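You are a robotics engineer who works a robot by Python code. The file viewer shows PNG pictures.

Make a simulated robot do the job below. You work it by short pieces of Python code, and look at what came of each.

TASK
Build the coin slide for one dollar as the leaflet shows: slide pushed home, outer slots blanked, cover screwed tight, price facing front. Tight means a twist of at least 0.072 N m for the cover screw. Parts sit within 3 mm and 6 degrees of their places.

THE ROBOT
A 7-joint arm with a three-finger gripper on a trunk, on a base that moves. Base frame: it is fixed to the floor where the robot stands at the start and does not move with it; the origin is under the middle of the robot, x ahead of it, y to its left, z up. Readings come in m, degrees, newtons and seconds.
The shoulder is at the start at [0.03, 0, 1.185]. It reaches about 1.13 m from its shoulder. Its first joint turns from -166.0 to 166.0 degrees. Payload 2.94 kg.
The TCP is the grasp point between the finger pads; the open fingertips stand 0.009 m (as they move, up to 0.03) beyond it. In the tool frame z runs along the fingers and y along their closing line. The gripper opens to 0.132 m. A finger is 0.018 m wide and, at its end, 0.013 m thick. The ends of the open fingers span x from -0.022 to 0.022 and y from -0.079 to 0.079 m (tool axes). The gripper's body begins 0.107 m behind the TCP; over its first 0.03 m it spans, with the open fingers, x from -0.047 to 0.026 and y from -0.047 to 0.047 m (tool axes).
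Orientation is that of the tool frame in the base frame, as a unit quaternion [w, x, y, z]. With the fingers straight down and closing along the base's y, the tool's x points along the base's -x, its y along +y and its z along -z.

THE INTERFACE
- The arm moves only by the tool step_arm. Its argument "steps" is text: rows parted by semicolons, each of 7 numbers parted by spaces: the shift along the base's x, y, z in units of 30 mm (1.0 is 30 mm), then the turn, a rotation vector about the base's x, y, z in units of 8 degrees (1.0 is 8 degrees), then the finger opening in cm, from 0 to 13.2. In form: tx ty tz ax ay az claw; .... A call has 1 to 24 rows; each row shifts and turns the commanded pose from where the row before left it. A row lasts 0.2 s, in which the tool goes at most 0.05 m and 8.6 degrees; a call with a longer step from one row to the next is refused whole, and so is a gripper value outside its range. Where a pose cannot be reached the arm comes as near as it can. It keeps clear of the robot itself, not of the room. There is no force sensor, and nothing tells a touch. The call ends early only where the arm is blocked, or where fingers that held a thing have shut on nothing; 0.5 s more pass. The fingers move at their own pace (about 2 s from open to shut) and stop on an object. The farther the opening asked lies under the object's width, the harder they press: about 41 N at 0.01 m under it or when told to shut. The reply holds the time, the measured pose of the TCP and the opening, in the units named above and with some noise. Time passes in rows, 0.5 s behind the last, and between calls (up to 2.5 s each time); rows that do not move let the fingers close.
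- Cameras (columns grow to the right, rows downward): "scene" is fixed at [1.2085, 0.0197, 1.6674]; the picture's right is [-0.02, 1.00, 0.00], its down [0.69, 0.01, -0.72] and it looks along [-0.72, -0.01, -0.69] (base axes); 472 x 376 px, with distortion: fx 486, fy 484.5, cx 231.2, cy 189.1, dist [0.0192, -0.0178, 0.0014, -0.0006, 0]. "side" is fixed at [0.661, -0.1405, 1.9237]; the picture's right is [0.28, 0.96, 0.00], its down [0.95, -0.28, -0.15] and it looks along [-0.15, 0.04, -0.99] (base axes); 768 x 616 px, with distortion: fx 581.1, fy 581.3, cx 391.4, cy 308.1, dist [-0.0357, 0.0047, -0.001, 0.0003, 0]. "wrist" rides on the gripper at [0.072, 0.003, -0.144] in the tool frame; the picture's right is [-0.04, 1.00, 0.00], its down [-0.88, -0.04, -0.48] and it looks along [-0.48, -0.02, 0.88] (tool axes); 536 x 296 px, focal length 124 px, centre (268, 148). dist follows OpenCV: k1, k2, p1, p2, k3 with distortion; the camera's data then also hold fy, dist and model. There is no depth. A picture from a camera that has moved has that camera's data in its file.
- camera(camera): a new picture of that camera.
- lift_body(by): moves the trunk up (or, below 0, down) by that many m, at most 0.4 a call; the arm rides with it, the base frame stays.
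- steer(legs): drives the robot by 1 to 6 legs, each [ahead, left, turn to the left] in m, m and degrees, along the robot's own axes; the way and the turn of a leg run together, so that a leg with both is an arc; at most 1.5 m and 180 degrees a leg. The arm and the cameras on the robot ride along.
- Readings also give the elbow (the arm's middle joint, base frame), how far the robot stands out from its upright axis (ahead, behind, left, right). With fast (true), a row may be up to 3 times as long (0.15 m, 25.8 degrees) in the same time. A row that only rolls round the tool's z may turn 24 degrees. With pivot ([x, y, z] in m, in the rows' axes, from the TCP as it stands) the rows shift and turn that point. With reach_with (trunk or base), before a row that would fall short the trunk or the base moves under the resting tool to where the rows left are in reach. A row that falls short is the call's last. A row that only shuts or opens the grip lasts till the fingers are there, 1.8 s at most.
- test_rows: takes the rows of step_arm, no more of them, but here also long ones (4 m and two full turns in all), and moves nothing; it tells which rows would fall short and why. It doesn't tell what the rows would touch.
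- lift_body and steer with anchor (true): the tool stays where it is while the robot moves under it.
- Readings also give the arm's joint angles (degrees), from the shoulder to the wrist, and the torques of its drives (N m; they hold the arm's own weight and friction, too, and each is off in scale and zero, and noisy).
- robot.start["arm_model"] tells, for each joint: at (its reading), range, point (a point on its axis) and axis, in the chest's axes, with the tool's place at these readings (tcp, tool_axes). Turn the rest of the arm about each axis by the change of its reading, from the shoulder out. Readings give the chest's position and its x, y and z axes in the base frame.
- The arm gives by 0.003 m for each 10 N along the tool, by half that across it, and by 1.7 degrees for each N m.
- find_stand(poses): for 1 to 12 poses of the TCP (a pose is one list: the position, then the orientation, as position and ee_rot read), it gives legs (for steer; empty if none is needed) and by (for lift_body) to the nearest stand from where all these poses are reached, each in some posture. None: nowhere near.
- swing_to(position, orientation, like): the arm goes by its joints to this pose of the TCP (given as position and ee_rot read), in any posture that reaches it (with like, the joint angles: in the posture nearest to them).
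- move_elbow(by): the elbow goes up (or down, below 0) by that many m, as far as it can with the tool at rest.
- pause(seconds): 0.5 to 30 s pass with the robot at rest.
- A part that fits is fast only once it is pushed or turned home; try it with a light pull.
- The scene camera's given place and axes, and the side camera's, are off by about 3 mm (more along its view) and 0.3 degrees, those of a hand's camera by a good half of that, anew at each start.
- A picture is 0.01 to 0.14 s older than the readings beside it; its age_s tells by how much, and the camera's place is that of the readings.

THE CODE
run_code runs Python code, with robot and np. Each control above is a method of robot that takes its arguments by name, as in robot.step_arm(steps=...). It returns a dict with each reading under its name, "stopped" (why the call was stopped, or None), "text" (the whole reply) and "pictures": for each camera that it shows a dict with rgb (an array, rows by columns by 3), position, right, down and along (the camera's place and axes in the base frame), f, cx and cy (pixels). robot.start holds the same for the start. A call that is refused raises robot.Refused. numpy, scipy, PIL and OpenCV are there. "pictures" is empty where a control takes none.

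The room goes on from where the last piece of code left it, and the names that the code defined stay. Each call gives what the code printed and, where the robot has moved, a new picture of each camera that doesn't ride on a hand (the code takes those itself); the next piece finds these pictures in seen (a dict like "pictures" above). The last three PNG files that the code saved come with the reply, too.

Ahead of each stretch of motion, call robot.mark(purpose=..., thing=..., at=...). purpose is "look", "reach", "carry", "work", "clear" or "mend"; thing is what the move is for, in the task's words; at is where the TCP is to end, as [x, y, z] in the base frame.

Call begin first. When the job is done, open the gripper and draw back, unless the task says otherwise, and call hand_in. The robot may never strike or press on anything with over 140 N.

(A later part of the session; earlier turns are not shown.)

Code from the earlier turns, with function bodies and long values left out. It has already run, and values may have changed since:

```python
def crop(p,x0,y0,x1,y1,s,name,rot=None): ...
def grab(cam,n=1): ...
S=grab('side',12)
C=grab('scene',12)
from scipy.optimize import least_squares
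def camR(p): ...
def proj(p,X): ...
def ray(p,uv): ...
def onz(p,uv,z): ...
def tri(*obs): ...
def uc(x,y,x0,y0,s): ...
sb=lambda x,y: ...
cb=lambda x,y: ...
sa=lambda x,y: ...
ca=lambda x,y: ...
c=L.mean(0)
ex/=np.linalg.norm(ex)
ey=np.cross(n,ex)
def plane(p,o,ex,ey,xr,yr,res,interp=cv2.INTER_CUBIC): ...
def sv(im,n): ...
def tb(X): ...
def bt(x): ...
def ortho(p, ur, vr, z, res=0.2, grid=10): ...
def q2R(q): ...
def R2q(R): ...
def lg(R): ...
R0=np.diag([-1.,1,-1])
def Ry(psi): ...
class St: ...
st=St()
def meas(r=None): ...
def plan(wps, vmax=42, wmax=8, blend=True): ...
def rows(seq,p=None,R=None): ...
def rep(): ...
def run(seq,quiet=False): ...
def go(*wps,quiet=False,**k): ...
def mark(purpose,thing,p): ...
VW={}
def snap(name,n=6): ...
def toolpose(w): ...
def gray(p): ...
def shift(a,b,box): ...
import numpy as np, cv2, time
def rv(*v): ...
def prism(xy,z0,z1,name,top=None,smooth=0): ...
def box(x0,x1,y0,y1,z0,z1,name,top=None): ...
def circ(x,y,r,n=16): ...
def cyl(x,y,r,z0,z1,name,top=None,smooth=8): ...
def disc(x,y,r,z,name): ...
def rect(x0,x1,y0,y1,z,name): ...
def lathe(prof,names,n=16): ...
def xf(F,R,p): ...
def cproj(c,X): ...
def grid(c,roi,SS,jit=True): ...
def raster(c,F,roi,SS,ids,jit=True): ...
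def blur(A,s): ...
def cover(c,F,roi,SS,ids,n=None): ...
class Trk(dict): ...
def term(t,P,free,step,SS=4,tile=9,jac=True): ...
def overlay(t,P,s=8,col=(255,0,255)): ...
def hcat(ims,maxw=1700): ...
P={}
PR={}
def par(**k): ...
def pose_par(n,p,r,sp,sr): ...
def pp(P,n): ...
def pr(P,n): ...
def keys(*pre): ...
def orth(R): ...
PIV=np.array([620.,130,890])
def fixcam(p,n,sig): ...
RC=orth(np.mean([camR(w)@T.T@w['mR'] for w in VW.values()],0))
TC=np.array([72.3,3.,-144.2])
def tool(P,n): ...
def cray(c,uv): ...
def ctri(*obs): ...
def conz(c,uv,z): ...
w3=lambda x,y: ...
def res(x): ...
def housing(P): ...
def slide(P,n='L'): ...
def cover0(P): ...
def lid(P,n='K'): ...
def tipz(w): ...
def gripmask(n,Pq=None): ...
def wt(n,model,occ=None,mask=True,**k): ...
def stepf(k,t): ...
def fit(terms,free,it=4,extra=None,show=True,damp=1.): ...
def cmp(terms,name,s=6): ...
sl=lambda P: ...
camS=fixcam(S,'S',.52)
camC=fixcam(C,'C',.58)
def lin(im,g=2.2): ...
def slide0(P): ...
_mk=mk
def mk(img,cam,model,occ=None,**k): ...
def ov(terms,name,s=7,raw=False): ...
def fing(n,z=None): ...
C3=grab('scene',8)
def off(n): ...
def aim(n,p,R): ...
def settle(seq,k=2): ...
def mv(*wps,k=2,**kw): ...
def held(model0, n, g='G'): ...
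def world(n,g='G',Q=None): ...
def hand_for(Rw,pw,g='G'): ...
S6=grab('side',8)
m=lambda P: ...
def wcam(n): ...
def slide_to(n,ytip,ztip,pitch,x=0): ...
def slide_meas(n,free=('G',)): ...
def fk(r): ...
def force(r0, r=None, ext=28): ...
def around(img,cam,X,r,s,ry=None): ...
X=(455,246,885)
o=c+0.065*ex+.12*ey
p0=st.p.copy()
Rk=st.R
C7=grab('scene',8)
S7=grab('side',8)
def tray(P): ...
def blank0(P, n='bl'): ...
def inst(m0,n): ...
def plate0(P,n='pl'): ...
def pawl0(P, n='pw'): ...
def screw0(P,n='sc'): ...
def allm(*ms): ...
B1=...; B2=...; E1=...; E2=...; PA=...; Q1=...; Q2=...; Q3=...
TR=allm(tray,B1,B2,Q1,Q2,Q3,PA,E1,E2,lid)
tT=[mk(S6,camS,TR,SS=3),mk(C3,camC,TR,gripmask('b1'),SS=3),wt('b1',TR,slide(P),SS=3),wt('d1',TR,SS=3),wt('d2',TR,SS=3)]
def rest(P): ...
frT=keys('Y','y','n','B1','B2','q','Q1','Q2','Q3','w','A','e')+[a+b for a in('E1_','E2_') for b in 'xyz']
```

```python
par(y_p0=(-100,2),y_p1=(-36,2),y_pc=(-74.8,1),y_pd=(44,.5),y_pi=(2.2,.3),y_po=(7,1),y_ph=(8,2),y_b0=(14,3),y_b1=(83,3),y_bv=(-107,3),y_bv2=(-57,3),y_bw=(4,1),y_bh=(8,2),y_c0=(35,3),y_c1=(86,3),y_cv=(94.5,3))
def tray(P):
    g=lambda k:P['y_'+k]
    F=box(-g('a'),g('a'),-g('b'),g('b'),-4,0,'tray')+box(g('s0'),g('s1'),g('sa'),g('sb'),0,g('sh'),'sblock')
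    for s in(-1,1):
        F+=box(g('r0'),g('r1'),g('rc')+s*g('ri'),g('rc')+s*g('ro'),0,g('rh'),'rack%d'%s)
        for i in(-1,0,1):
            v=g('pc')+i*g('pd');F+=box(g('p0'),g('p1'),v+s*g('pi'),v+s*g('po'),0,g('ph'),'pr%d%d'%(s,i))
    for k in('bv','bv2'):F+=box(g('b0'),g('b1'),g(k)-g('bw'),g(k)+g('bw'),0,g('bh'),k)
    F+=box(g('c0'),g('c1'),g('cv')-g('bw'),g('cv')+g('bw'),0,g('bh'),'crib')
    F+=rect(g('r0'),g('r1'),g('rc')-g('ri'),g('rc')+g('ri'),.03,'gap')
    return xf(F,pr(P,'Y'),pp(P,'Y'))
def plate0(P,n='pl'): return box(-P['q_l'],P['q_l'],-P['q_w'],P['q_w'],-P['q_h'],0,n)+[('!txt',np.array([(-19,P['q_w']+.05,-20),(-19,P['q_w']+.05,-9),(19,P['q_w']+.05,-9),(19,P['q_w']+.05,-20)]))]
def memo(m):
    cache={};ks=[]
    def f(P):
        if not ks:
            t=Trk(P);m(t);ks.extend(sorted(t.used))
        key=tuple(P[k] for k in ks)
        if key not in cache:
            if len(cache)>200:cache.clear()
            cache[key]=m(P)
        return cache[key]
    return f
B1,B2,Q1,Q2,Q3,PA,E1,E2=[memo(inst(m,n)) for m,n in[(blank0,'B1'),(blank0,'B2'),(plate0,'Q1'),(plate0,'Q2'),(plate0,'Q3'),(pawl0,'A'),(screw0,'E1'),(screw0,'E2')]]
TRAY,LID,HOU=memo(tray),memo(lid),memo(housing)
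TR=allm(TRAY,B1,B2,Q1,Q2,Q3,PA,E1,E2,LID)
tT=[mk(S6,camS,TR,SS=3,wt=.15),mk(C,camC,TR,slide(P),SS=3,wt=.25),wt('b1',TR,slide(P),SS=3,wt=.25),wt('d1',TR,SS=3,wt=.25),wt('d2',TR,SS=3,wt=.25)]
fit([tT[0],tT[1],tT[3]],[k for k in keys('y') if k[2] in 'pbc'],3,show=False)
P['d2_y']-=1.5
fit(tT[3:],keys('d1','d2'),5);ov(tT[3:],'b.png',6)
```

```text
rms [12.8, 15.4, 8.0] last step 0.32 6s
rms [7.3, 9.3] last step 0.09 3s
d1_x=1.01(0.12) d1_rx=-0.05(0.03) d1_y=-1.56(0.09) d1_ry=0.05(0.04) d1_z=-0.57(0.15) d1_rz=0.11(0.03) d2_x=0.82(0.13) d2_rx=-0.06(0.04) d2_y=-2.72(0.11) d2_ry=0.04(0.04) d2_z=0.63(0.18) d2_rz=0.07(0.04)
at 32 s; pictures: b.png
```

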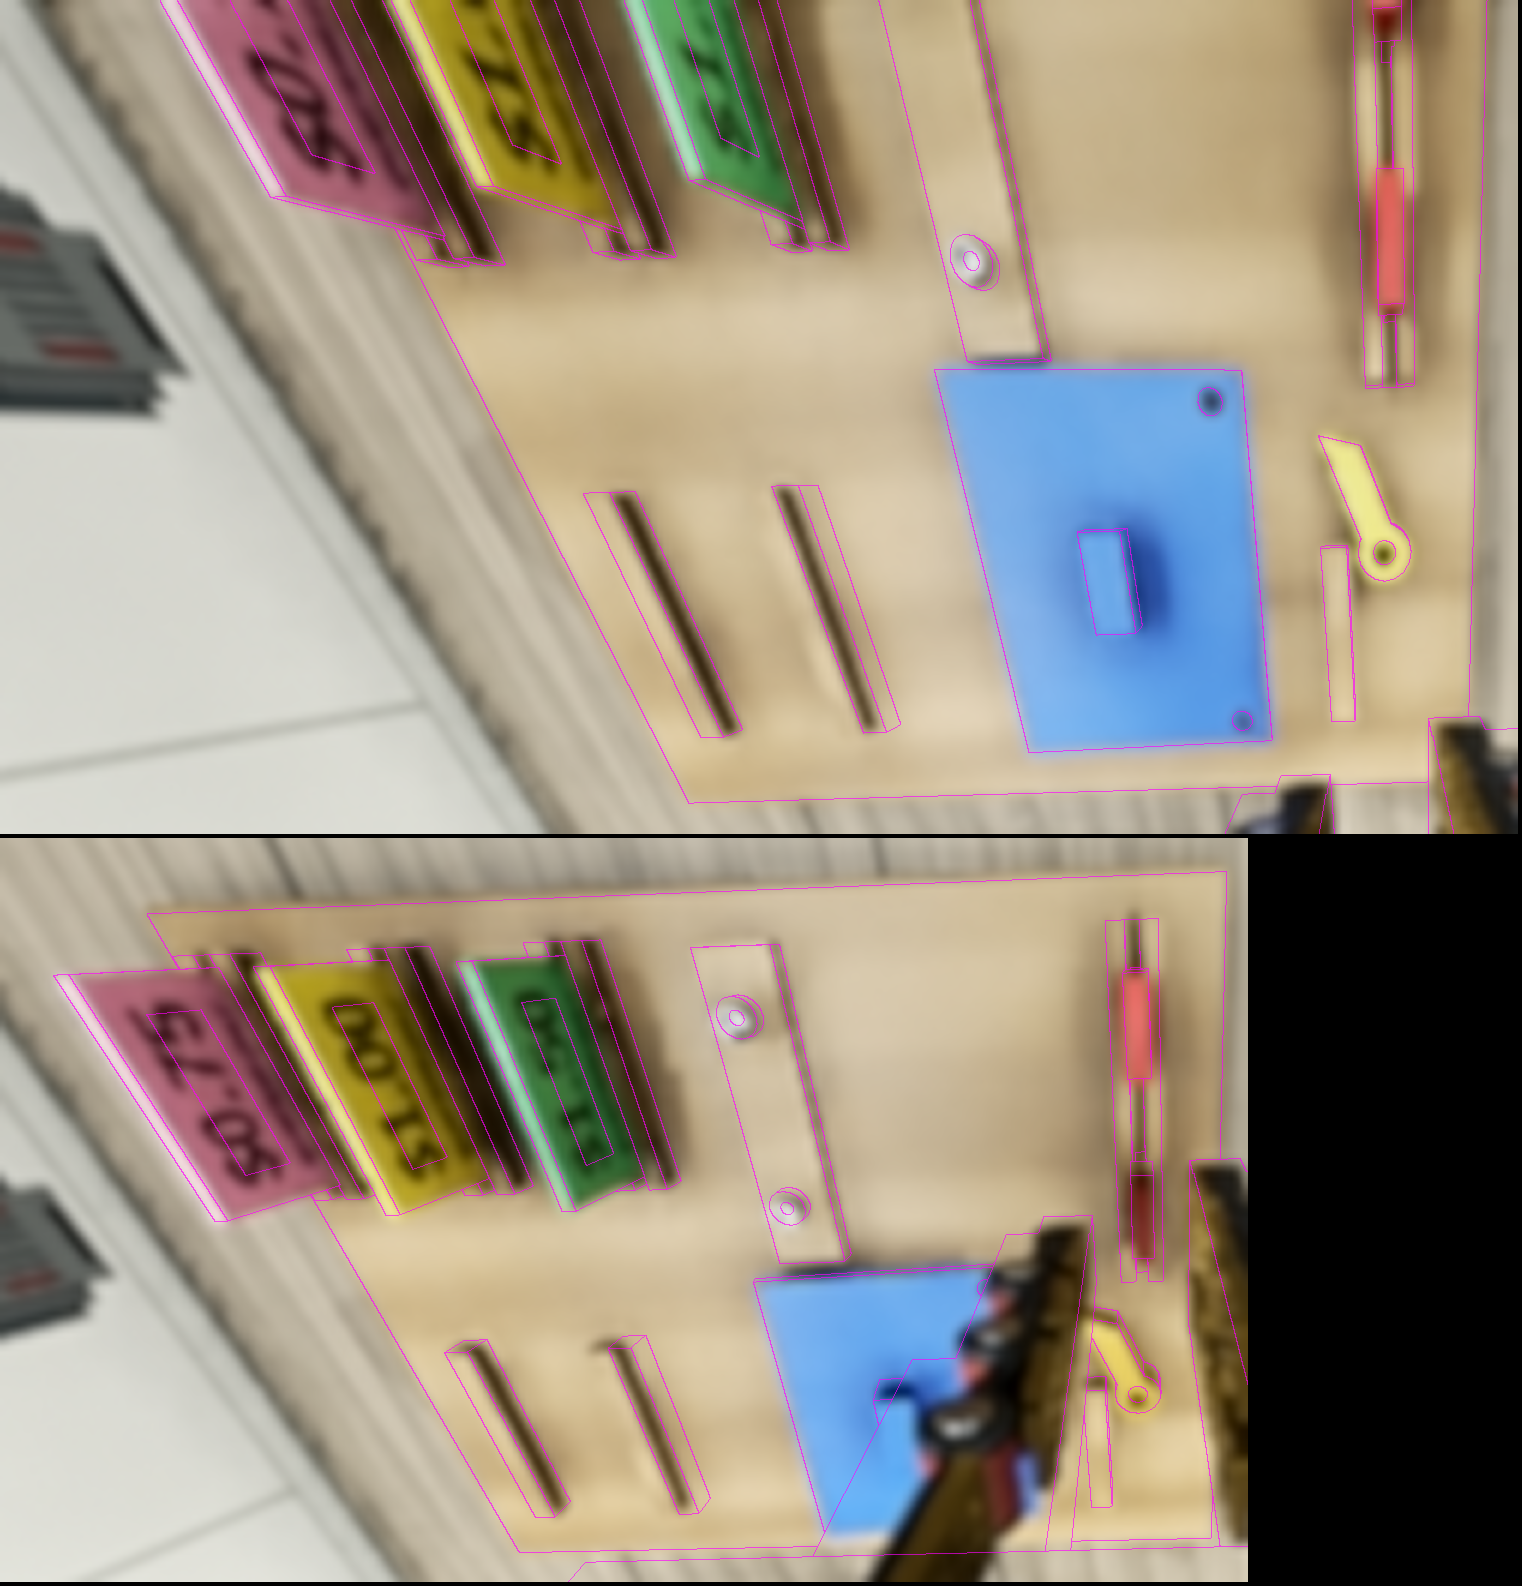

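```python
SLD0=slide(P)
pose_par('D',(0,146.8,-.3),(0,0,0),(.4,.5,.5),(.02,.02,.2))
def slideH(P):
    R=pr(P,'H');return xf(slide0(P),R@pr(P,'D'),pp(P,'H')+R@pp(P,'D'))
SLH=memo(slideH);HS=allm(HOU,SLH)
tH=[mk(S7,camS,HS,wt=.15,SS=3),mk(C7,camC,HS,wt=.25,SS=3),wt('b1',HOU,wt=.25,SS=3),wt('d1',HS,wt=.25,SS=3),wt('c9',HS,wt=.25,SS=3)]
fr=keys('S','C','M','H','D','Y','K','b1','d1','d2','c9')+['B1_x','B1_y','B1_z','B2_x','B2_y','B2_z','n_H','n_l','A_x','A_y','A_z','w_t','Q1_z','Q2_z','Q3_z','q_h','Q1_y','Q2_y','Q3_y']
fit(tT+tH,fr,3,extra=rest);ov(tH,'a.png',6)
```

```text
rms [12.6, 14.2, 8.8, 7.1, 9.2, 16.2, 15.0, 6.5, 9.4, 10.5] last step 0.63 31s
S_x=-0.69(0.12) S_rx=-0.01(0.08) S_y=-3.47(0.10) S_ry=-0.08(0.09) S_z=-0.21(0.29) S_rz=0.39(0.03) C_x=-2.99(0.12) C_rx=0.03(0.05) C_y=2.19(0.10) C_ry=-0.04(0.05) C_z=-0.64(0.19) C_rz=0.43(0.03) M_x=-1.25(0.29) M_rx=-0.06(0.02) M_y=-1.76(0.27) M_ry=-0.13(0.03) M_z=0.55(0.25) M_rz=-0.55(0.03) H_x=709.13(0.12) H_rx=-0.00(0.03) H_y=70.43(0.11) H_ry=-0.01(0.03) H_z=908.06(0.21) H_rz=0.28(0.04) K_x=549.84(0.13) K_rx=-7.73(0.27) K_y=196.29(0.11) K_ry=0.37(0.21) K_z=874.94(0.26) K_rz=178.85(0.10) b1_x=0.77(0.28) b1_rx=0.02(0.03) b1_y=0.39(0.29) b1_ry=-0.01(0.03) b1_z=0.94(0.25) b1_rz=-0.01(0.03) c9_x=-0.47(0.28) c9_rx=0.07(0.05) c9_y=1.23(0.27) c9_ry=0.07(0.05) c9_z=0.09(0.28) c9_rz=-0.02(0.04) Y_x=508.36(0.11) Y_rx=0.00(0.03) Y_y=133.12(0.10) Y_ry=0.02(0.03) Y_z=870.46(0.20) Y_rz=0.16(0.04) d1_x=0.38(0.29) d1_rx=-0.05(0.04) d1_y=-0.55(0.27) d1_ry=0.03(0.04) d1_z=-0.68(0.27) d1_rz=0.04(0.03) d2_x=0.39(0.29) d2_rx=-0.02(0.04) d2_y=-1.67(0.27) d2_ry=0.00(0.05) d2_z=0.75(0.28) d2_rz=0.06(0.04) D_x=0.45(0.08) D_rx=-0.00(0.02) D_y=146.62(0.09) D_ry=0.00(0.02) D_z=0.07(0.10) D_rz=0.05(0.07) B1_x=479.58(0.26) B1_y=244.73(0.15) B1_z=893.82(0.35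) B2_x=431.77(0.31) B2_y=244.67(0.17) B2_z=893.82(0.35) n_H=23.35(0.32) n_l=11.69(0.19) A_x=544.78(0.15) A_y=241.74(0.13) A_z=880.53(0.34) w_t=10.06(0.31) Q1_z=906.72(0.23) Q2_z=906.72(0.23) Q3_z=906.71(0.24) q_h=36.26(0.18) Q1_y=14.64(0.17) Q2_y=58.70(0.15) Q3_y=102.66(0.14)
at 32 s; pictures: a.png
```

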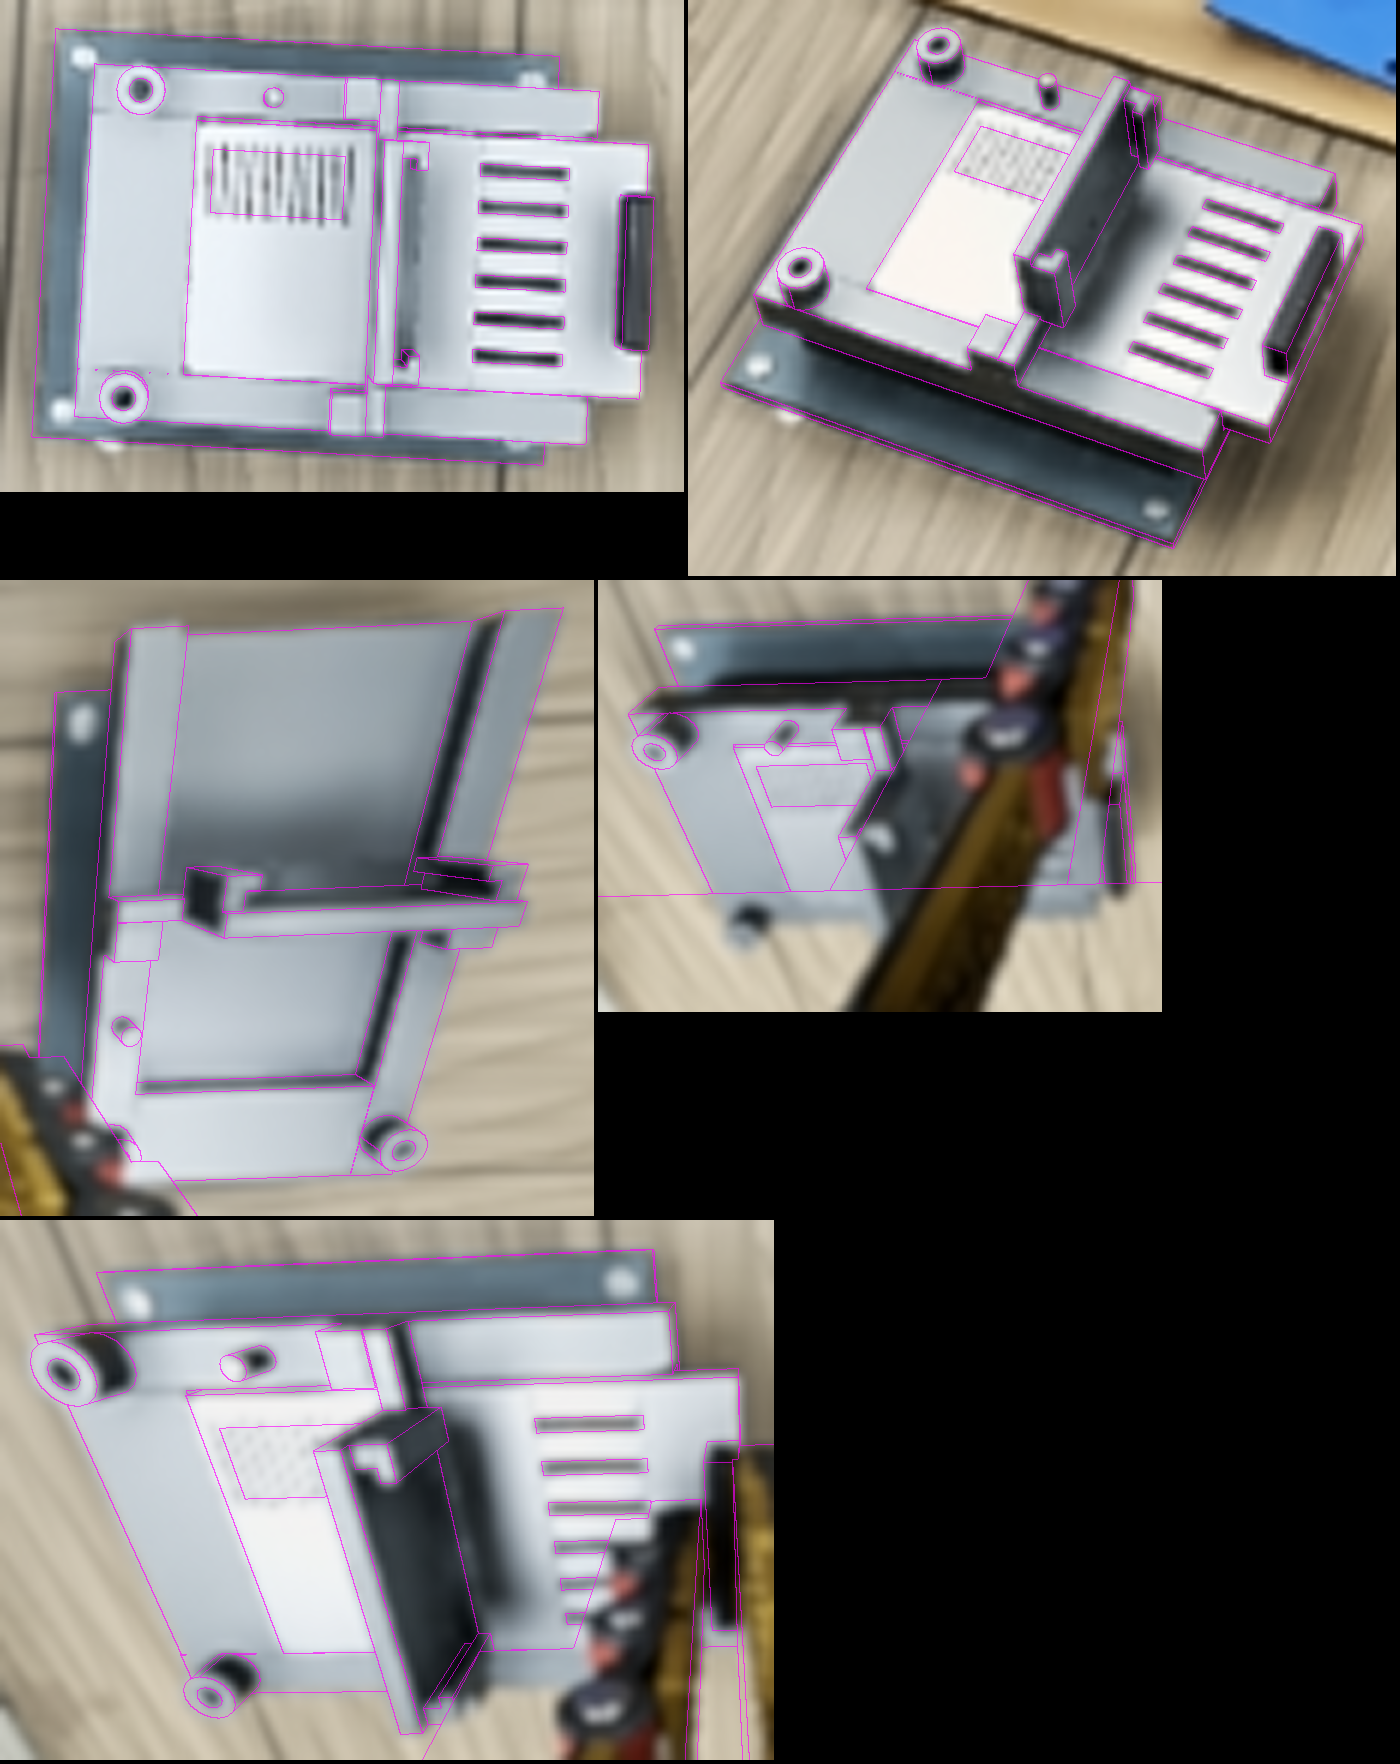

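```python
P['y_bv2']=P['y_bv']+43.5;PR['y_bv2']=(P['y_bv2'],2)
fit([tT[0],tT[3],tT[4]],['y_bv','y_bv2','y_bw','y_bh','y_cv'],3)
for n in('b2','b3','b4'): fit([wt(n,HOU,SS=3),wt(n,TR,SLD0,SS=3)],keys(n),3,show=False)
for n in('c2','c5','c6','c7'): fit([wt(n,HOU,[('!s',v) for _,v in held(slide0,n)(P)],SS=3),wt(n,LID,SS=3)],keys(n),3,show=False)
def getcam(n): c=wcam(n)(P);return c['R'].T,c['p']
def setpose(n,R,p):
    P[n+'_x'],P[n+'_y'],P[n+'_z']=map(float,p)
    z=R[:,2];a=np.cross([0,0,1],z);s=np.linalg.norm(a);a=a/s*np.degrees(np.arctan2(s,z[2])) if s>1e-9 else a*0
    Rz=rv(a).T@R;P[n+'_rx'],P[n+'_ry'],P[n+'_rz']=float(a[0]),float(a[1]),float(np.degrees(np.arctan2(Rz[1,0],Rz[0,0])))
def setcam(n,Rc,pc):
    R=Rc@RC@pr(P,'M').T;p=pc-R@(TC+pp(P,'M'));tool(P,n);setpose(n,R@VW[n]['tR'].T,p-VW[n]['tp'])
LV=['b1','b2','b3','b4','c2','c5','c6','c7','c9','d1','d2'];cams={n:getcam(n) for n in LV}
def res(x):
    Rg=rv(x[3:6]);r=list(x[6:9]/1.7)+list(x[9:12]/.2)+list(x[3:5]/.03)
    for n in LV:
        Rc,pc=cams[n];Rc=Rg@Rc;pc=PIV+Rg@(pc-PIV)+x[:3]
        R=Rc@RC@rv(x[9:12]).T;p=pc-R@(TC+x[6:9]);r+=list((p-VW[n]['tp'])/.5)+list(lg(R@VW[n]['tR'].T)/.06)
    return np.array(r)
s=least_squares(res,np.zeros(12));print(s.x,np.sqrt(np.diag(np.linalg.inv(s.jac.T@s.jac))));print((s.fun[8:].reshape(-1,6)*[.5,.5,.5,.06,.06,.06]).round(2))
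```

```text
rms [12.6, 6.9, 8.8] last step 0.08 2s
y_bv=-108.53(0.17) y_bv2=-62.54(0.16) y_bw=3.99(0.12) y_bh=7.76(0.17) y_cv=94.67(0.18)
rms [6.5, 9.0] last step 0.10 2s
rms [6.0, 9.2] last step 0.10 2s
rms [5.9, 9.4] last step 0.05 2s
rms [10.8, 7.3] last step 0.35 0s
rms [11.4, 7.5] last step 0.29 0s
rms [10.9, 8.1] last step 0.41 0s
rms [9.8, 6.6] last step 0.19 0s
[-1.0149 -0.9202  0.9622 -0.006  -0.0421 -0.5222 -1.453  -2.0504 -0.9928 -0.1326 -0.1166  0.0464] [0.2783 0.2874 1.4586 0.0197 0.0201 0.0923 0.2685 0.258  1.4545 0.0237 0.0233 0.0931]
[[ 0.21 -0.23  0.37 -0.    0.02  0.06]
 [ 0.05  0.53 -0.05 -0.02  0.04  0.08]
 [-0.04 -0.25  0.18 -0.07  0.06  0.04]
 [-0.39 -0.01 -0.04 -0.01 -0.03 -0.04]
 [-0.08 -0.33  0.35  0.17  0.01 -0.14]
 [-0.04 -0.11  0.4   0.1  -0.03 -0.1 ]
 [ 0.12 -0.17  0.73  0.01  0.04 -0.08]
 [ 0.65  1.19 -0.3   0.07  0.1  -0.13]
 [-0.9   0.29 -0.44 -0.01  0.03  0.05]
 [ 0.17 -0.43 -1.28 -0.13 -0.02  0.11]
 [ 0.23 -0.48  0.07 -0.1  -0.05  0.14]]
at 32 s; pictures: none, as the robot has not moved
```

```python
def gauge(x,objs):
    Rg=rv(x[3:6]);cams={n:getcam(n) for n in VW if n+'_x' in P}
    for n in objs:
        setpose(n,Rg@pr(P,n),PIV+Rg@(pp(P,n)-PIV)+x[:3])
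        for a in('x','y','z','rz'):PR[n+'_'+a]=(P[n+'_'+a],PR[n+'_'+a][1])
    for n in 'SC': setpose(n,Rg@pr(P,n),Rg@pp(P,n)+x[:3])
    setpose('M',rv(x[9:12]),x[6:9])
    for n,(Rc,pc) in cams.items(): setcam(n,Rg@Rc,PIV+Rg@(pc-PIV)+x[:3])
gauge(s.x,['H','Y','K','L','B1','B2','Q1','Q2','Q3','A','E1','E2']);SLD0=slide(P)
def tray_(uv,x):
    c=dict(R=RC@pr(P,'M').T,p=TC+pp(P,'M'),f=124.4+P['I_f'],fy=124.4+P['I_f'],cx=267.5+P['I_cx'],cy=147.5+P['I_cy'],dist=None)
    d=cray(c,uv);return c['p']+d*(x-c['p'][0])/d[0]
par(f_z=(28,2),f_g=(1.5,1),f_w=(9,.02),f_c=(13,.02),f_toe=(0,3),f_y=(0,1),f_x=(0,1),f_p=(3,1),f_t=(13,1))
def fing0(P,w):
    F=[];h=w/2+P['f_g']
    for i,(xc,s) in enumerate(((0,-1),(P['f_c'],1),(-P['f_c'],1))):
        f=box(-P['f_w'],P['f_w'],0,s*P['f_p'],-20,0,'pad%d'%i)+box(-P['f_w'],P['f_w'],s*P['f_p'],s*P['f_t'],-12,0,'fb%d'%i)+box(-11,11,s*4,s*22,-70,-11,'!k')+box(-10,10,0,s*22,-70,-20,'!k')
        F+=xf(f,rv(s*P['f_toe'],0,0),np.array([xc+P['f_x'],s*h+P['f_y'],P['f_z']]))
    return F
def fingm(n): return lambda P:xf(fing0(P,VW[n]['w']),*tool(P,n))
def foc(n): R,p=tool(P,n);return [p+R@[x,y,28] for x in(-25,25) for y in(-30,30)]
tt=[wt(n,fingm(n),mask=False,focus=foc(n),dil=3) for n in('d1','d2','b1')]+[mk(C7,camC,fingm('d2'),focus=foc('d2'),dil=1,pad=8),mk(C3,camC,fingm('b1'),focus=foc('b1'),dil=1,pad=8)]
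fit(tt,keys('f'),6);ov(tt,'a.png',11)
```

```text
rms [9.6, 12.1, 22.6, 17.4, 26.4] last step 0.19 2s
f_z=26.35(0.32) f_g=1.25(0.10) f_w=9.00(0.02) f_c=13.00(0.02) f_toe=1.00(0.30) f_y=0.08(0.09) f_x=-0.72(0.14) f_p=4.83(0.47) f_t=12.03(0.59)
at 32 s; pictures: a.png
```

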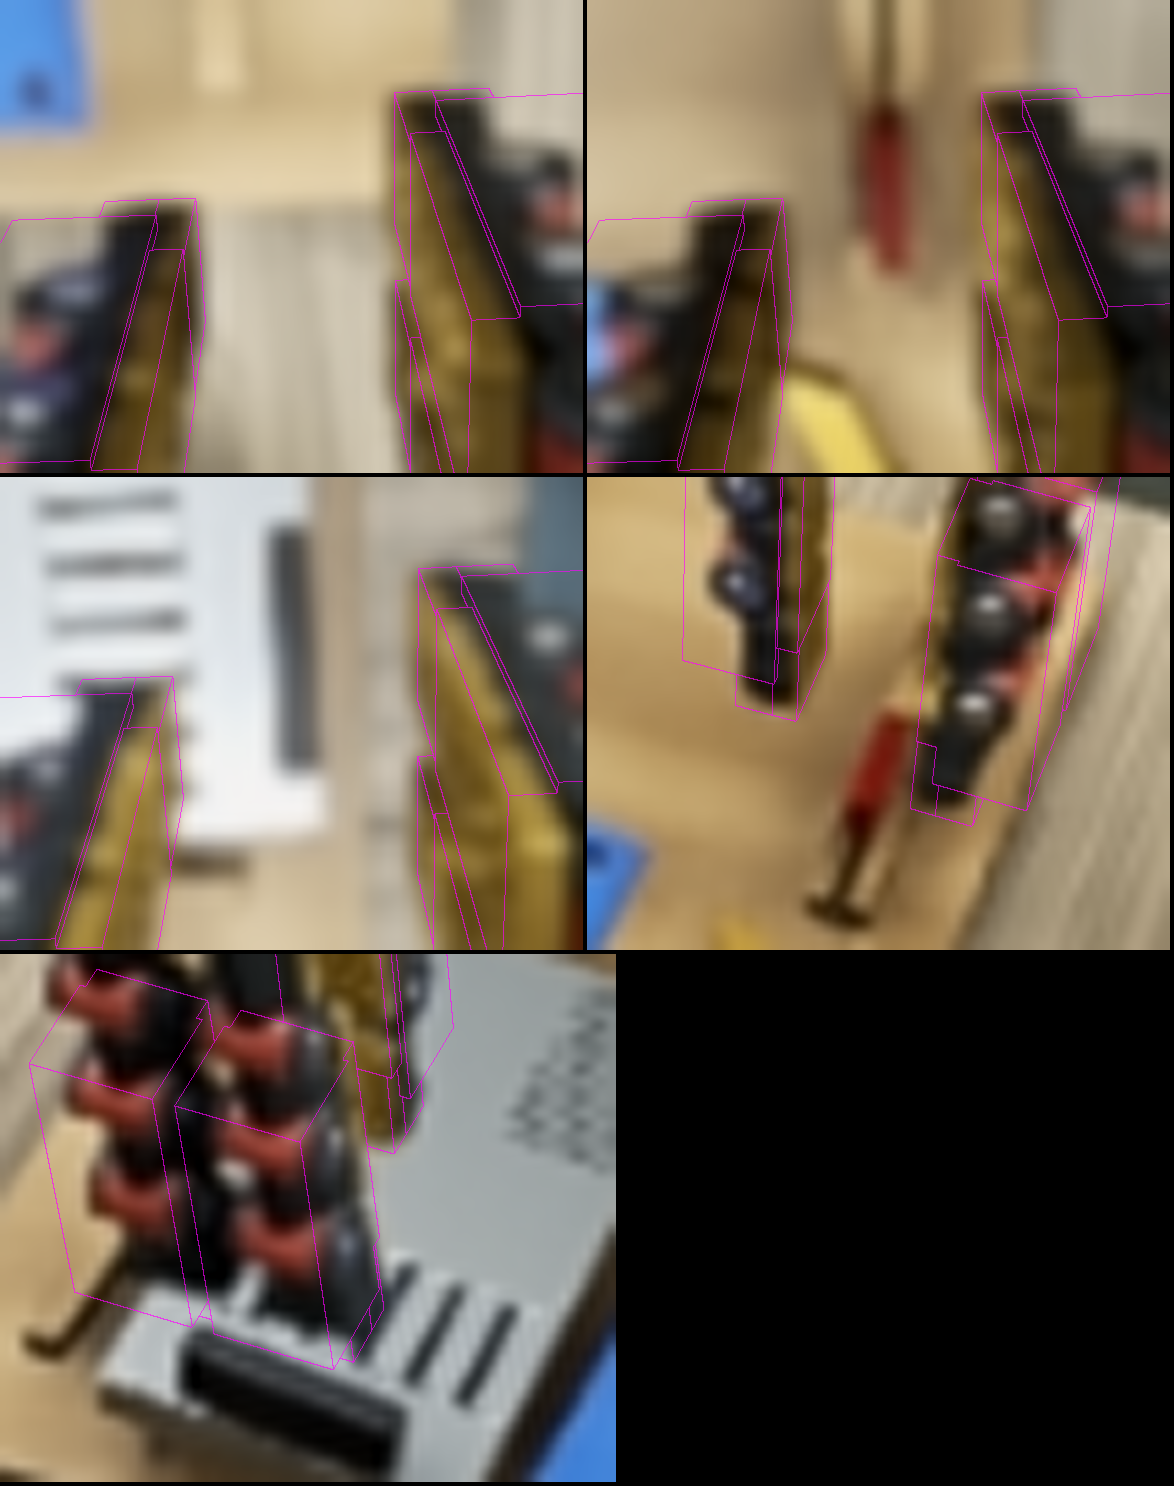

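```python
def tipz(w): return float(np.interp(w,[0,30,70,100,132],[26,27,26,20,9]))
def gripmask(n,Pq=None):
    R,p=tool(Pq or P,n);h=VW[n]['w']/2+1;z=tipz(2*h)
    F=box(-9,9,-h-13,-h,z-20,z,'!f1')+box(-10,10,-h-20,-h-.5,z-75,z-12,'!f1')+box(-22,22,h,h+13,z-20,z,'!f2')+box(-23,23,h+.5,h+20,z-75,z-12,'!f2')+box(-47,26,-47,47,-130,-107,'!body')
    F+=box(-10,10,-max(h+19,38),-min(h+2,20),-107,z-70,'!f1')+box(-23,23,min(h+2,20),max(h+19,38),-107,z-70,'!f2')
    return xf(F,R,p)
REF=[TRAY,Q1,Q2,Q3,PA,E1,E2,LID,B1,B2]
def loc(n,tr=True,ho=False,occ=None,it=4):
    snap(n,8);t=[]
    if tr:t.append(wt(n,allm(*REF),occ,SS=3,wt=.3))
    if ho:t.append(wt(n,HS,occ,SS=3,wt=.3))
    fit(t,keys(n),it,show=False);R,p=tool(P,n);print(n,'tcp',p.round(2),'off',off(n)[0].round(2),lg(off(n)[1]).round(2),'vs reading',pp(P,n).round(2));return t
g=pp(P,'B1')+[0,0,16];print(g,tool(P,'d2')[1])
mark('reach','blank',g)
p,R=aim('d2',g,Ry(P['Y_rz']))
mv((p,R,18,10),k=2);loc('d3')
```

```text
[479.6102 245.0844 910.666 ] [481.1429 244.5329 938.2174]
t 33.5 cmd [481.47 243.55 908.45] meas-cmd [-3.62  1.63  2.05] rot [-0.1  -0.21  0.25] w 17.6 stop None tq [-0.38, -22.11, -19.93, -8.15, -0.12, -0.64, -0.35]
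rms [7.9] last step 0.04 1s
d3 tcp [479.34 245.12 909.65] off [-2.12  1.56  1.21] [-0.07 -0.22  0.28] vs reading [ 1.08  0.21 -0.77]
at 34 s; pictures: scene, side
```

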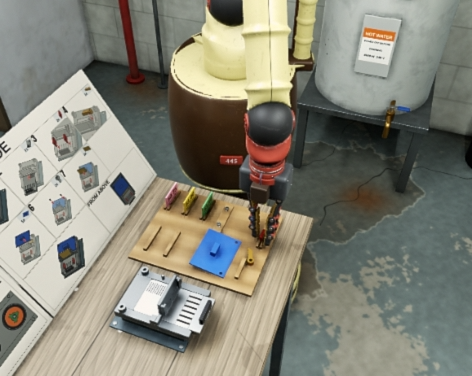

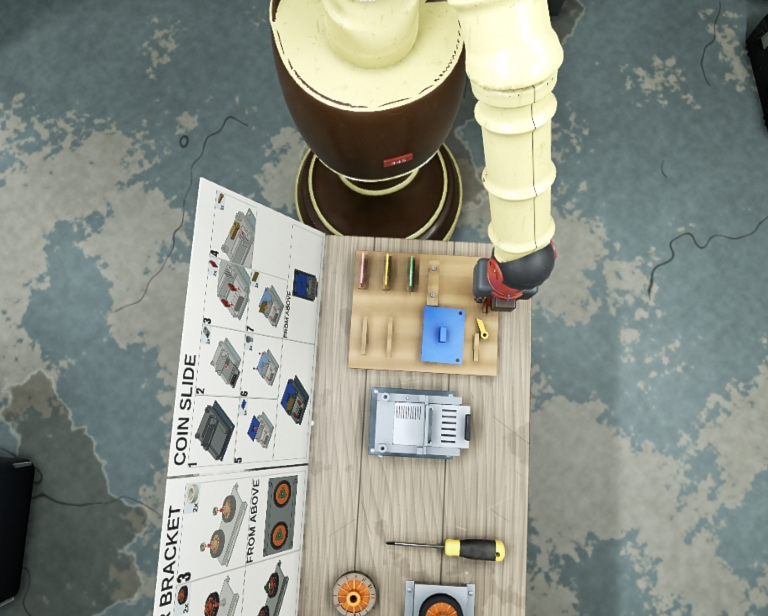

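```python
def set_grip(n,obj,sp=(.4,.4,.15),sr=(.5,.3,.5)):
    R,p=tool(P,n);Rh=R@R0;setpose('G',Rh.T@pr(P,obj),Rh.T@(pp(P,obj)-p))
    for i,a in enumerate('xyz'):PR['G_'+a]=(P['G_'+a],sp[i]);PR['G_r'+a]=(P['G_r'+a],sr[i])
    print('grip',pp(P,'G'),lg(pr(P,'G')))
mv((None,None,0),k=1);loc('d4');set_grip('d4','B1');par(G_y=(0,.4),G_rx=(0,.5),G_rz=(0,.5))
REF.remove(B1)
RH,pH=pr(P,'H'),pp(P,'H')
def slot(s): return pH+RH@(pp(P,'D')+[s*2.5*P['s_pitch'],-(P['s_s0']+P['s_s1'])/2,0])
RB=RH@rv(0,0,-90)
p,R=aim('d4',*hand_for(RB,slot(-1)+[0,0,P['n_H']+5]));print(p)
mark('carry','blank',p-[0,0,15])
mv((st.p+[0,0,16],None,0,8),(st.p+[25,-5,60],Ry(-12),0),(p+[-25,4,35],Ry(-84),0),(p+[0,0,14],R,0,20),(p,R,0,10),k=3)
snap('e1',10);Cx=grab('scene',8)
m=allm(HS,held(blank0,'e1'))
t=[wt('e1',m,dil=1,wt=.3),wt('e1',allm(*REF),SS=3,wt=.1)]
fit(t,keys('e1'),3)
def pfoc(X,r): return [np.array(X)+[a,b,c] for a in(-r,r) for b in(-r,r) for c in(-r,r)]
ov([wt('e1',m,focus=pfoc(slot(-1),22)),mk(Cx,camC,m,gripmask('e1'),focus=pfoc(slot(-1),20))],'a.png',14,raw=True)
Rw,pw=world('e1');print(RH.T@(pw+Rw@[0,0,-P['n_H']]-slot(-1)),lg(Rw@RB.T))
```

```text
t 34.9 cmd [481.47 243.55 908.45] meas-cmd [-3.49  1.57  1.65] rot [-0.19 -0.34  0.48] w 6.0 stop None tq [-0.95, -21.54, -19.88, -8.05, -0.21, -0.57, -0.27]
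rms [8.0] last step 0.04 1s
d4 tcp [479.29 244.83 909.62] off [-2.18  1.28  1.17] [-0.11 -0.2   0.29] vs reading [ 0.88  0.04 -0.43]
grip [  0.3365   0.171  -14.9572] [-1.1842 -0.0587 -0.7104]
[684.4116 179.2413 951.2481]
t 38.8 cmd [684.41 179.24 951.25] meas-cmd [-1.18  1.61  1.95] rot [-0.29  0.24  0.2 ] w 6.0 stop None tq [-0.57, -30.14, -23.98, -11.62, -0.21, -0.47, -0.36]
rms [13.0, 10.4] last step 0.05 1s
e1_x=-0.35(0.07) e1_rx=-0.02(0.05) e1_y=0.06(0.09) e1_ry=0.12(0.04) e1_z=-0.55(0.16) e1_rz=0.04(0.03)
[2.02   0.0997 5.7776] [-0.2955  0.2578 -0.1176]
at 39 s; pictures: scene, side, a.png
```

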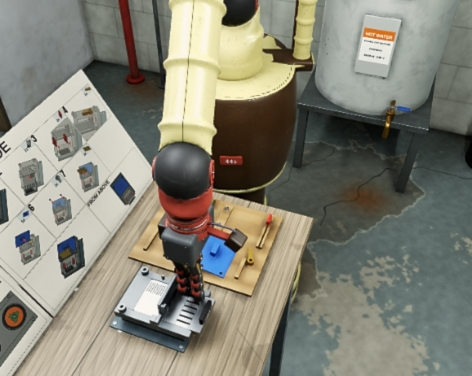

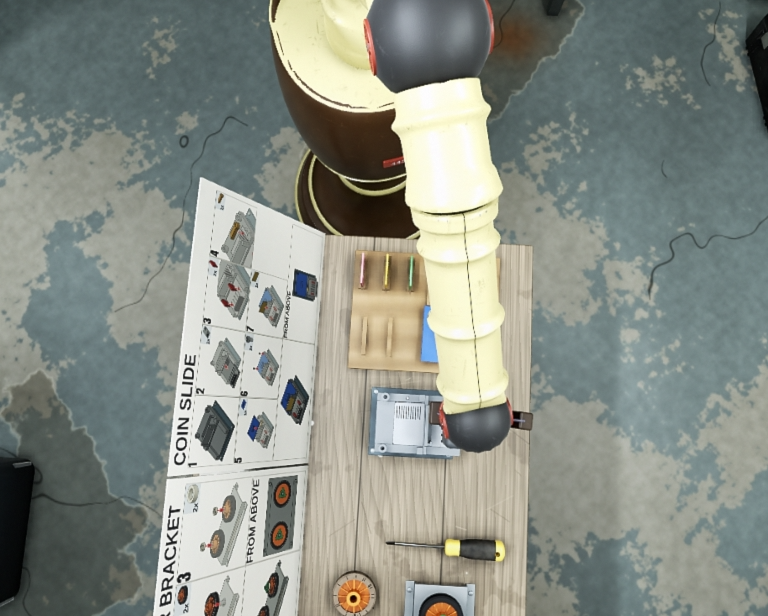

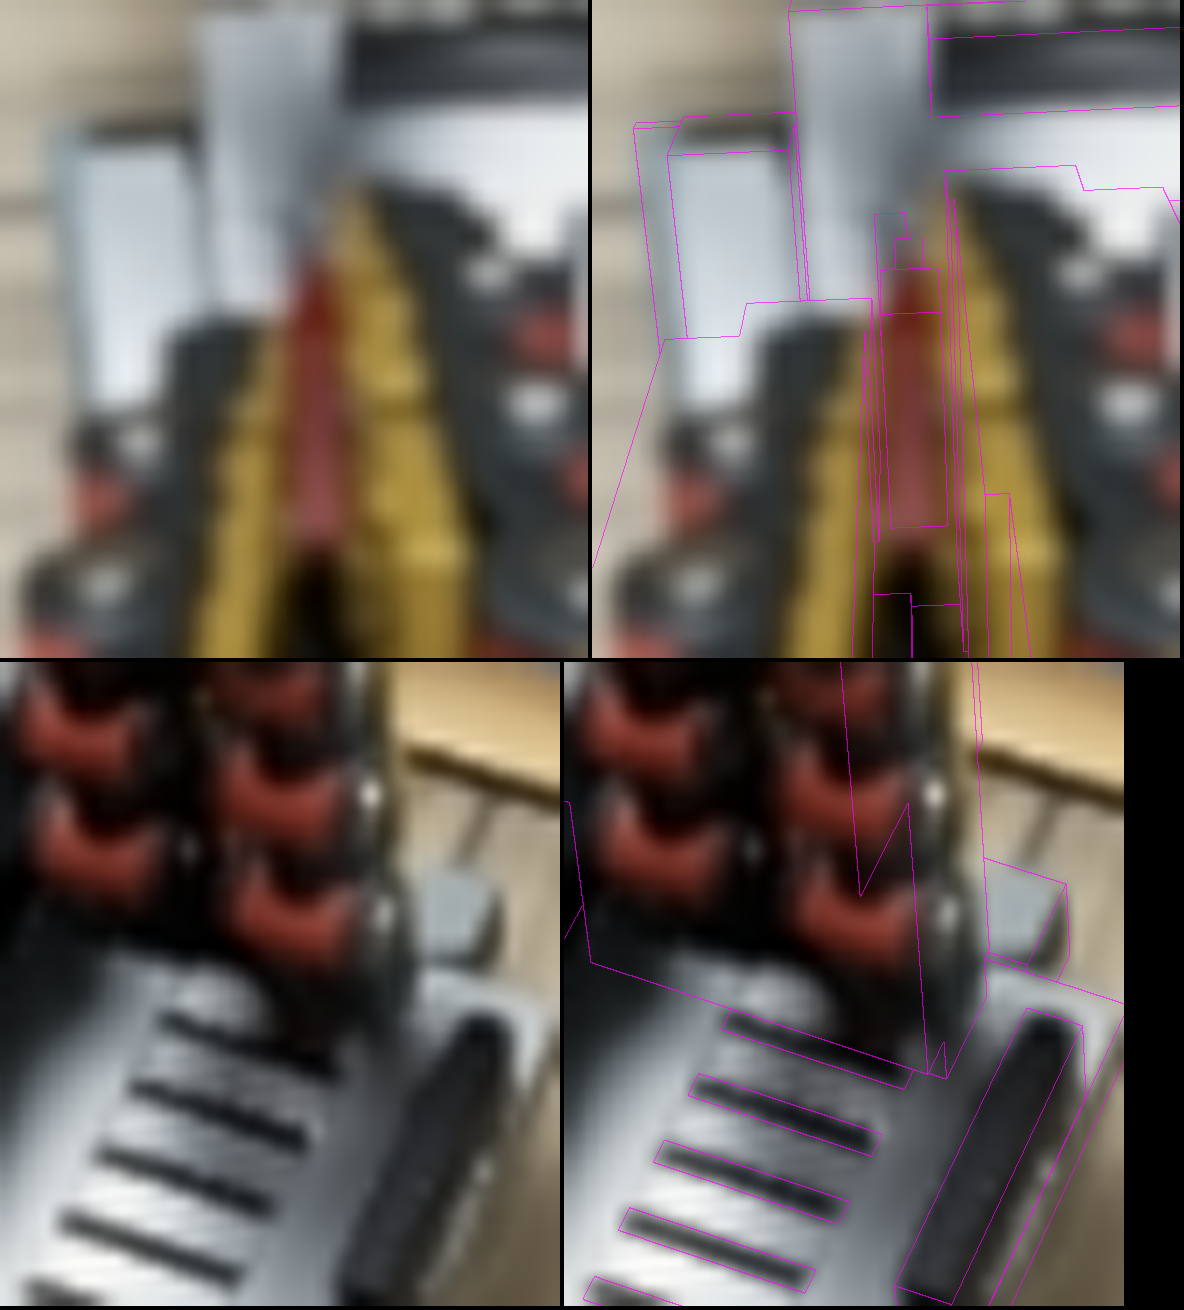

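```python
def hfoc(n,r=16,z=22):
    R,p=tool(P,n);return [p+R@[x,y,z] for x in(-r-6,r+6) for y in(-r,r)]
tt=[wt('d2',allm(TRAY,B1),mask=False,focus=hfoc('d2',10,50)),wt('d3',allm(TRAY,B1),mask=False,focus=hfoc('d3',10)),wt('d4',allm(TRAY,B1),mask=False,focus=hfoc('d4',10)),wt('e1',held(blank0,'e1'),mask=False,focus=hfoc('e1',10))]
for t in tt:t['raw']=lin(t['raw'],.7)
ov(tt,'a.png',14,raw=True)
for n in('d3','d4','e1'):
    im=VW[n]['rgb'];print(n,(im[120:152,268:271,0]-im[120:152,268:271,1]).mean(1).round())
```

```text
d3 [18. 17. 16. 15. 15. 15. 15. 16. 19. 24. 33. 41. 48. 52. 52. 51. 49. 48. 46. 45. 45. 46. 47. 48. 45. 39. 31. 26. 24. 24. 24. 24.]
d4 [18. 18. 18. 19. 19. 18. 19. 20. 20. 21. 23. 25. 28. 30. 30. 28. 26. 25. 26. 27. 28. 29. 30. 31. 31. 30. 28. 26. 24. 24. 24. 24.]
e1 [-4. -0.  3.  5.  9. 15. 24. 35. 44. 52. 56. 56. 54. 53. 52. 51. 50. 50. 51. 52. 53. 54. 55. 56. 56. 51. 42. 30. 18. 11.  8.  7.]
at 39 s; pictures: a.png
```

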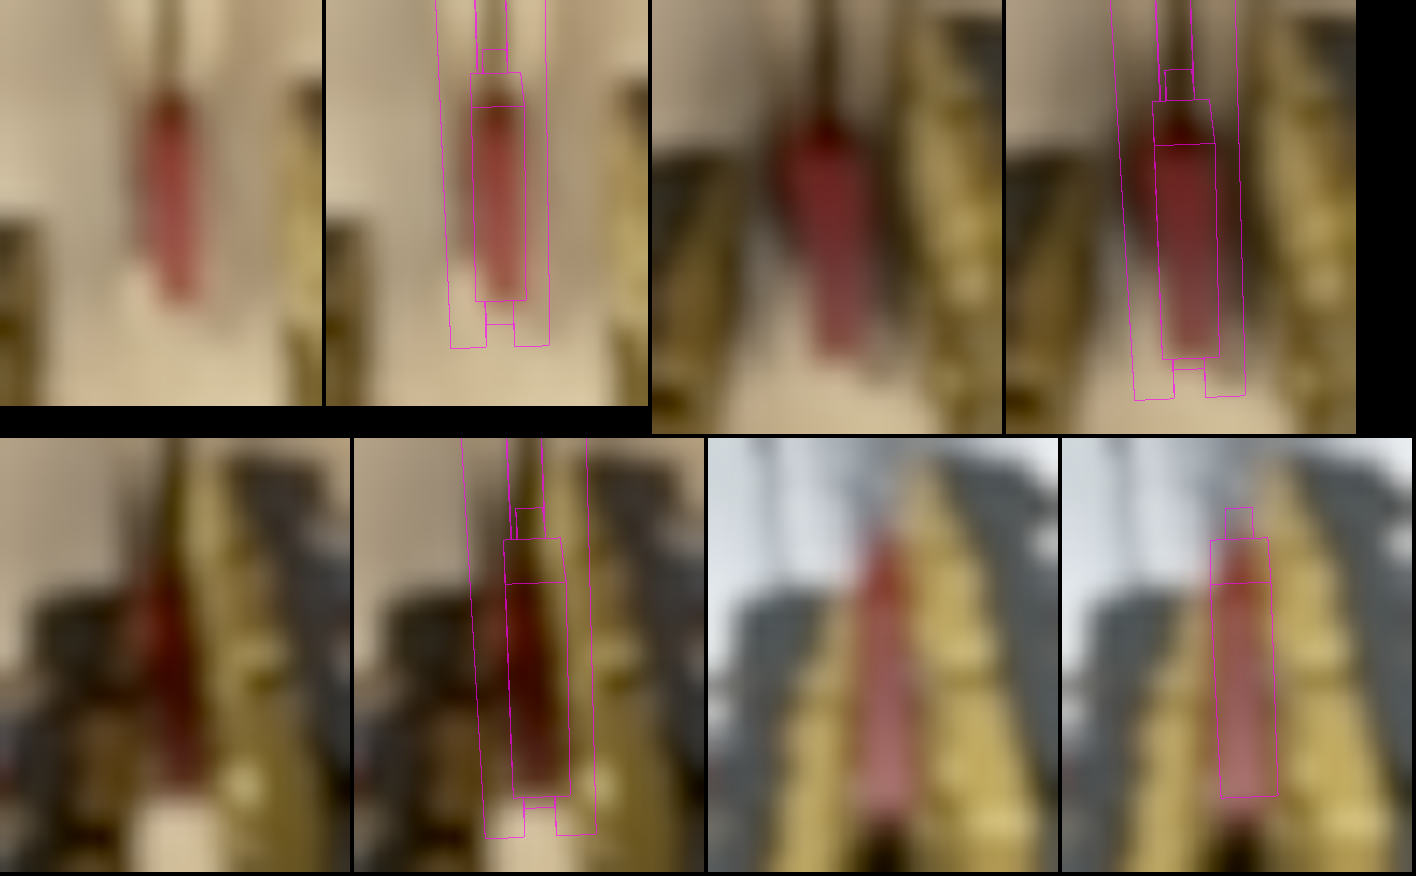

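```python
from scipy.special import erf
def edgepos(y,x0):
    # y: n by 3 linear profile; step + fixed blur
    x=np.arange(len(y))+x0;best=[]
    for e in np.arange(x0+2,x0+len(y)-3,.02):
        s=.5+.5*erf((x-e)/.88/2**.5);A=np.c_[s,1-s];r=y-A@np.linalg.lstsq(A,y,rcond=None)[0];best.append(((r**2).mean(),e))
    return min(best)[::-1]
for n in('d3','d4','e1'):
    X=(world(n)[1]+world(n)[0]@[P['n_l'],0,0]) if n=='e1' else pp(P,'B1')+pr(P,'B1')@[P['n_l'],0,0]
    uv=cproj(wcam(n)(P),X)[0];print(n,uv,[np.round(edgepos(lin(VW[n]['rgb'][141:152,268:271],g).mean(1),141),2) for g in(1,1.5,2,2.4)])
print(P['n_l'],P['s_s1']-P['s_s0'],P['s_sw'],P['n_tw'])
```

```text
d3 [268.6776 145.073 ] [array([145.54,  13.15]), array([145.72,  10.58]), array([145.88,   7.53]), array([145.98,   5.57])]
d4 [268.8823 145.1109] [array([145.46,  10.96]), array([145.7 ,   5.63]), array([145.88,   3.17]), array([146.  ,   2.21])]
e1 [268.8643 145.1112] [array([146.88,  15.24]), array([146.6 ,   7.77]), array([146.4 ,   4.01]), array([146.28,   2.52])]
11.692895165229203 25.739268344848757 1.7342344181095082 1.4568317595561793
at 39 s; pictures: none, as the robot has not moved
```

```python
def mk(img,cam,model,occ=None,**k):
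    t=_mk(img,cam,model,occ,**k);t['raw']=t['img'];t['img']=lin(t['img'],2.25);return t
mB=allm(TRAY,B1,B2);fo=[pp(P,'B1')+[16,8,0],pp(P,'B2')+[-16,-8,0],pp(P,'B1')+[16,-8,-20],pp(P,'B2')+[-16,8,-20]]
fit([wt('c1',allm(TRAY,B1,B2,PA,LID,E1,E2),[('!s',v) for _,v in xf(slide0(P),tool(P,'c1')[0]@R0,tool(P,'c1')[1]+[4,0,-32])],SS=3,wt=.3),wt('c1',HOU,SS=3,wt=.3)],keys('c1'),4)
tt=[mk(S6,camS,mB,focus=fo,wt=.5),mk(C,camC,mB,focus=fo)]+[wt(n,mB,focus=fo,dil=1) for n in('b1','c1','d1','d2','d3')]
par(n_w=(3,.05),n_l=(12.2,.5))
fit(tt,keys('n','B1','B2'),5,extra=rest);ov(tt,'a.png',9)
uv=cproj(wcam('d3')(P),pp(P,'B1')+pr(P,'B1')@[P['n_l'],0,0])[0];print(uv)
```

```text
rms [8.0, 6.6] last step 0.07 1s
c1_x=-0.01(0.12) c1_rx=0.03(0.04) c1_y=1.34(0.09) c1_ry=-0.01(0.04) c1_z=-0.52(0.12) c1_rz=0.09(0.02)
rms [11.8, 12.5, 8.7, 8.5, 9.8, 8.9, 8.4] last step 0.34 2s
n_l=11.88(0.08) n_w=2.93(0.03) n_h=15.27(0.36) n_tw=1.26(0.18) n_H=24.12(0.17) B1_x=479.58(0.12) B1_rx=-0.47(0.15) B1_y=244.99(0.05) B1_ry=0.12(0.27) B1_z=895.47(0.14) B1_rz=-1.09(0.28) B2_x=432.18(0.10) B2_rx=0.64(0.29) B2_y=245.36(0.05) B2_ry=0.02(0.26) B2_z=895.48(0.14) B2_rz=0.16(0.34)
[268.615  145.4216]
at 39 s; pictures: a.png
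```

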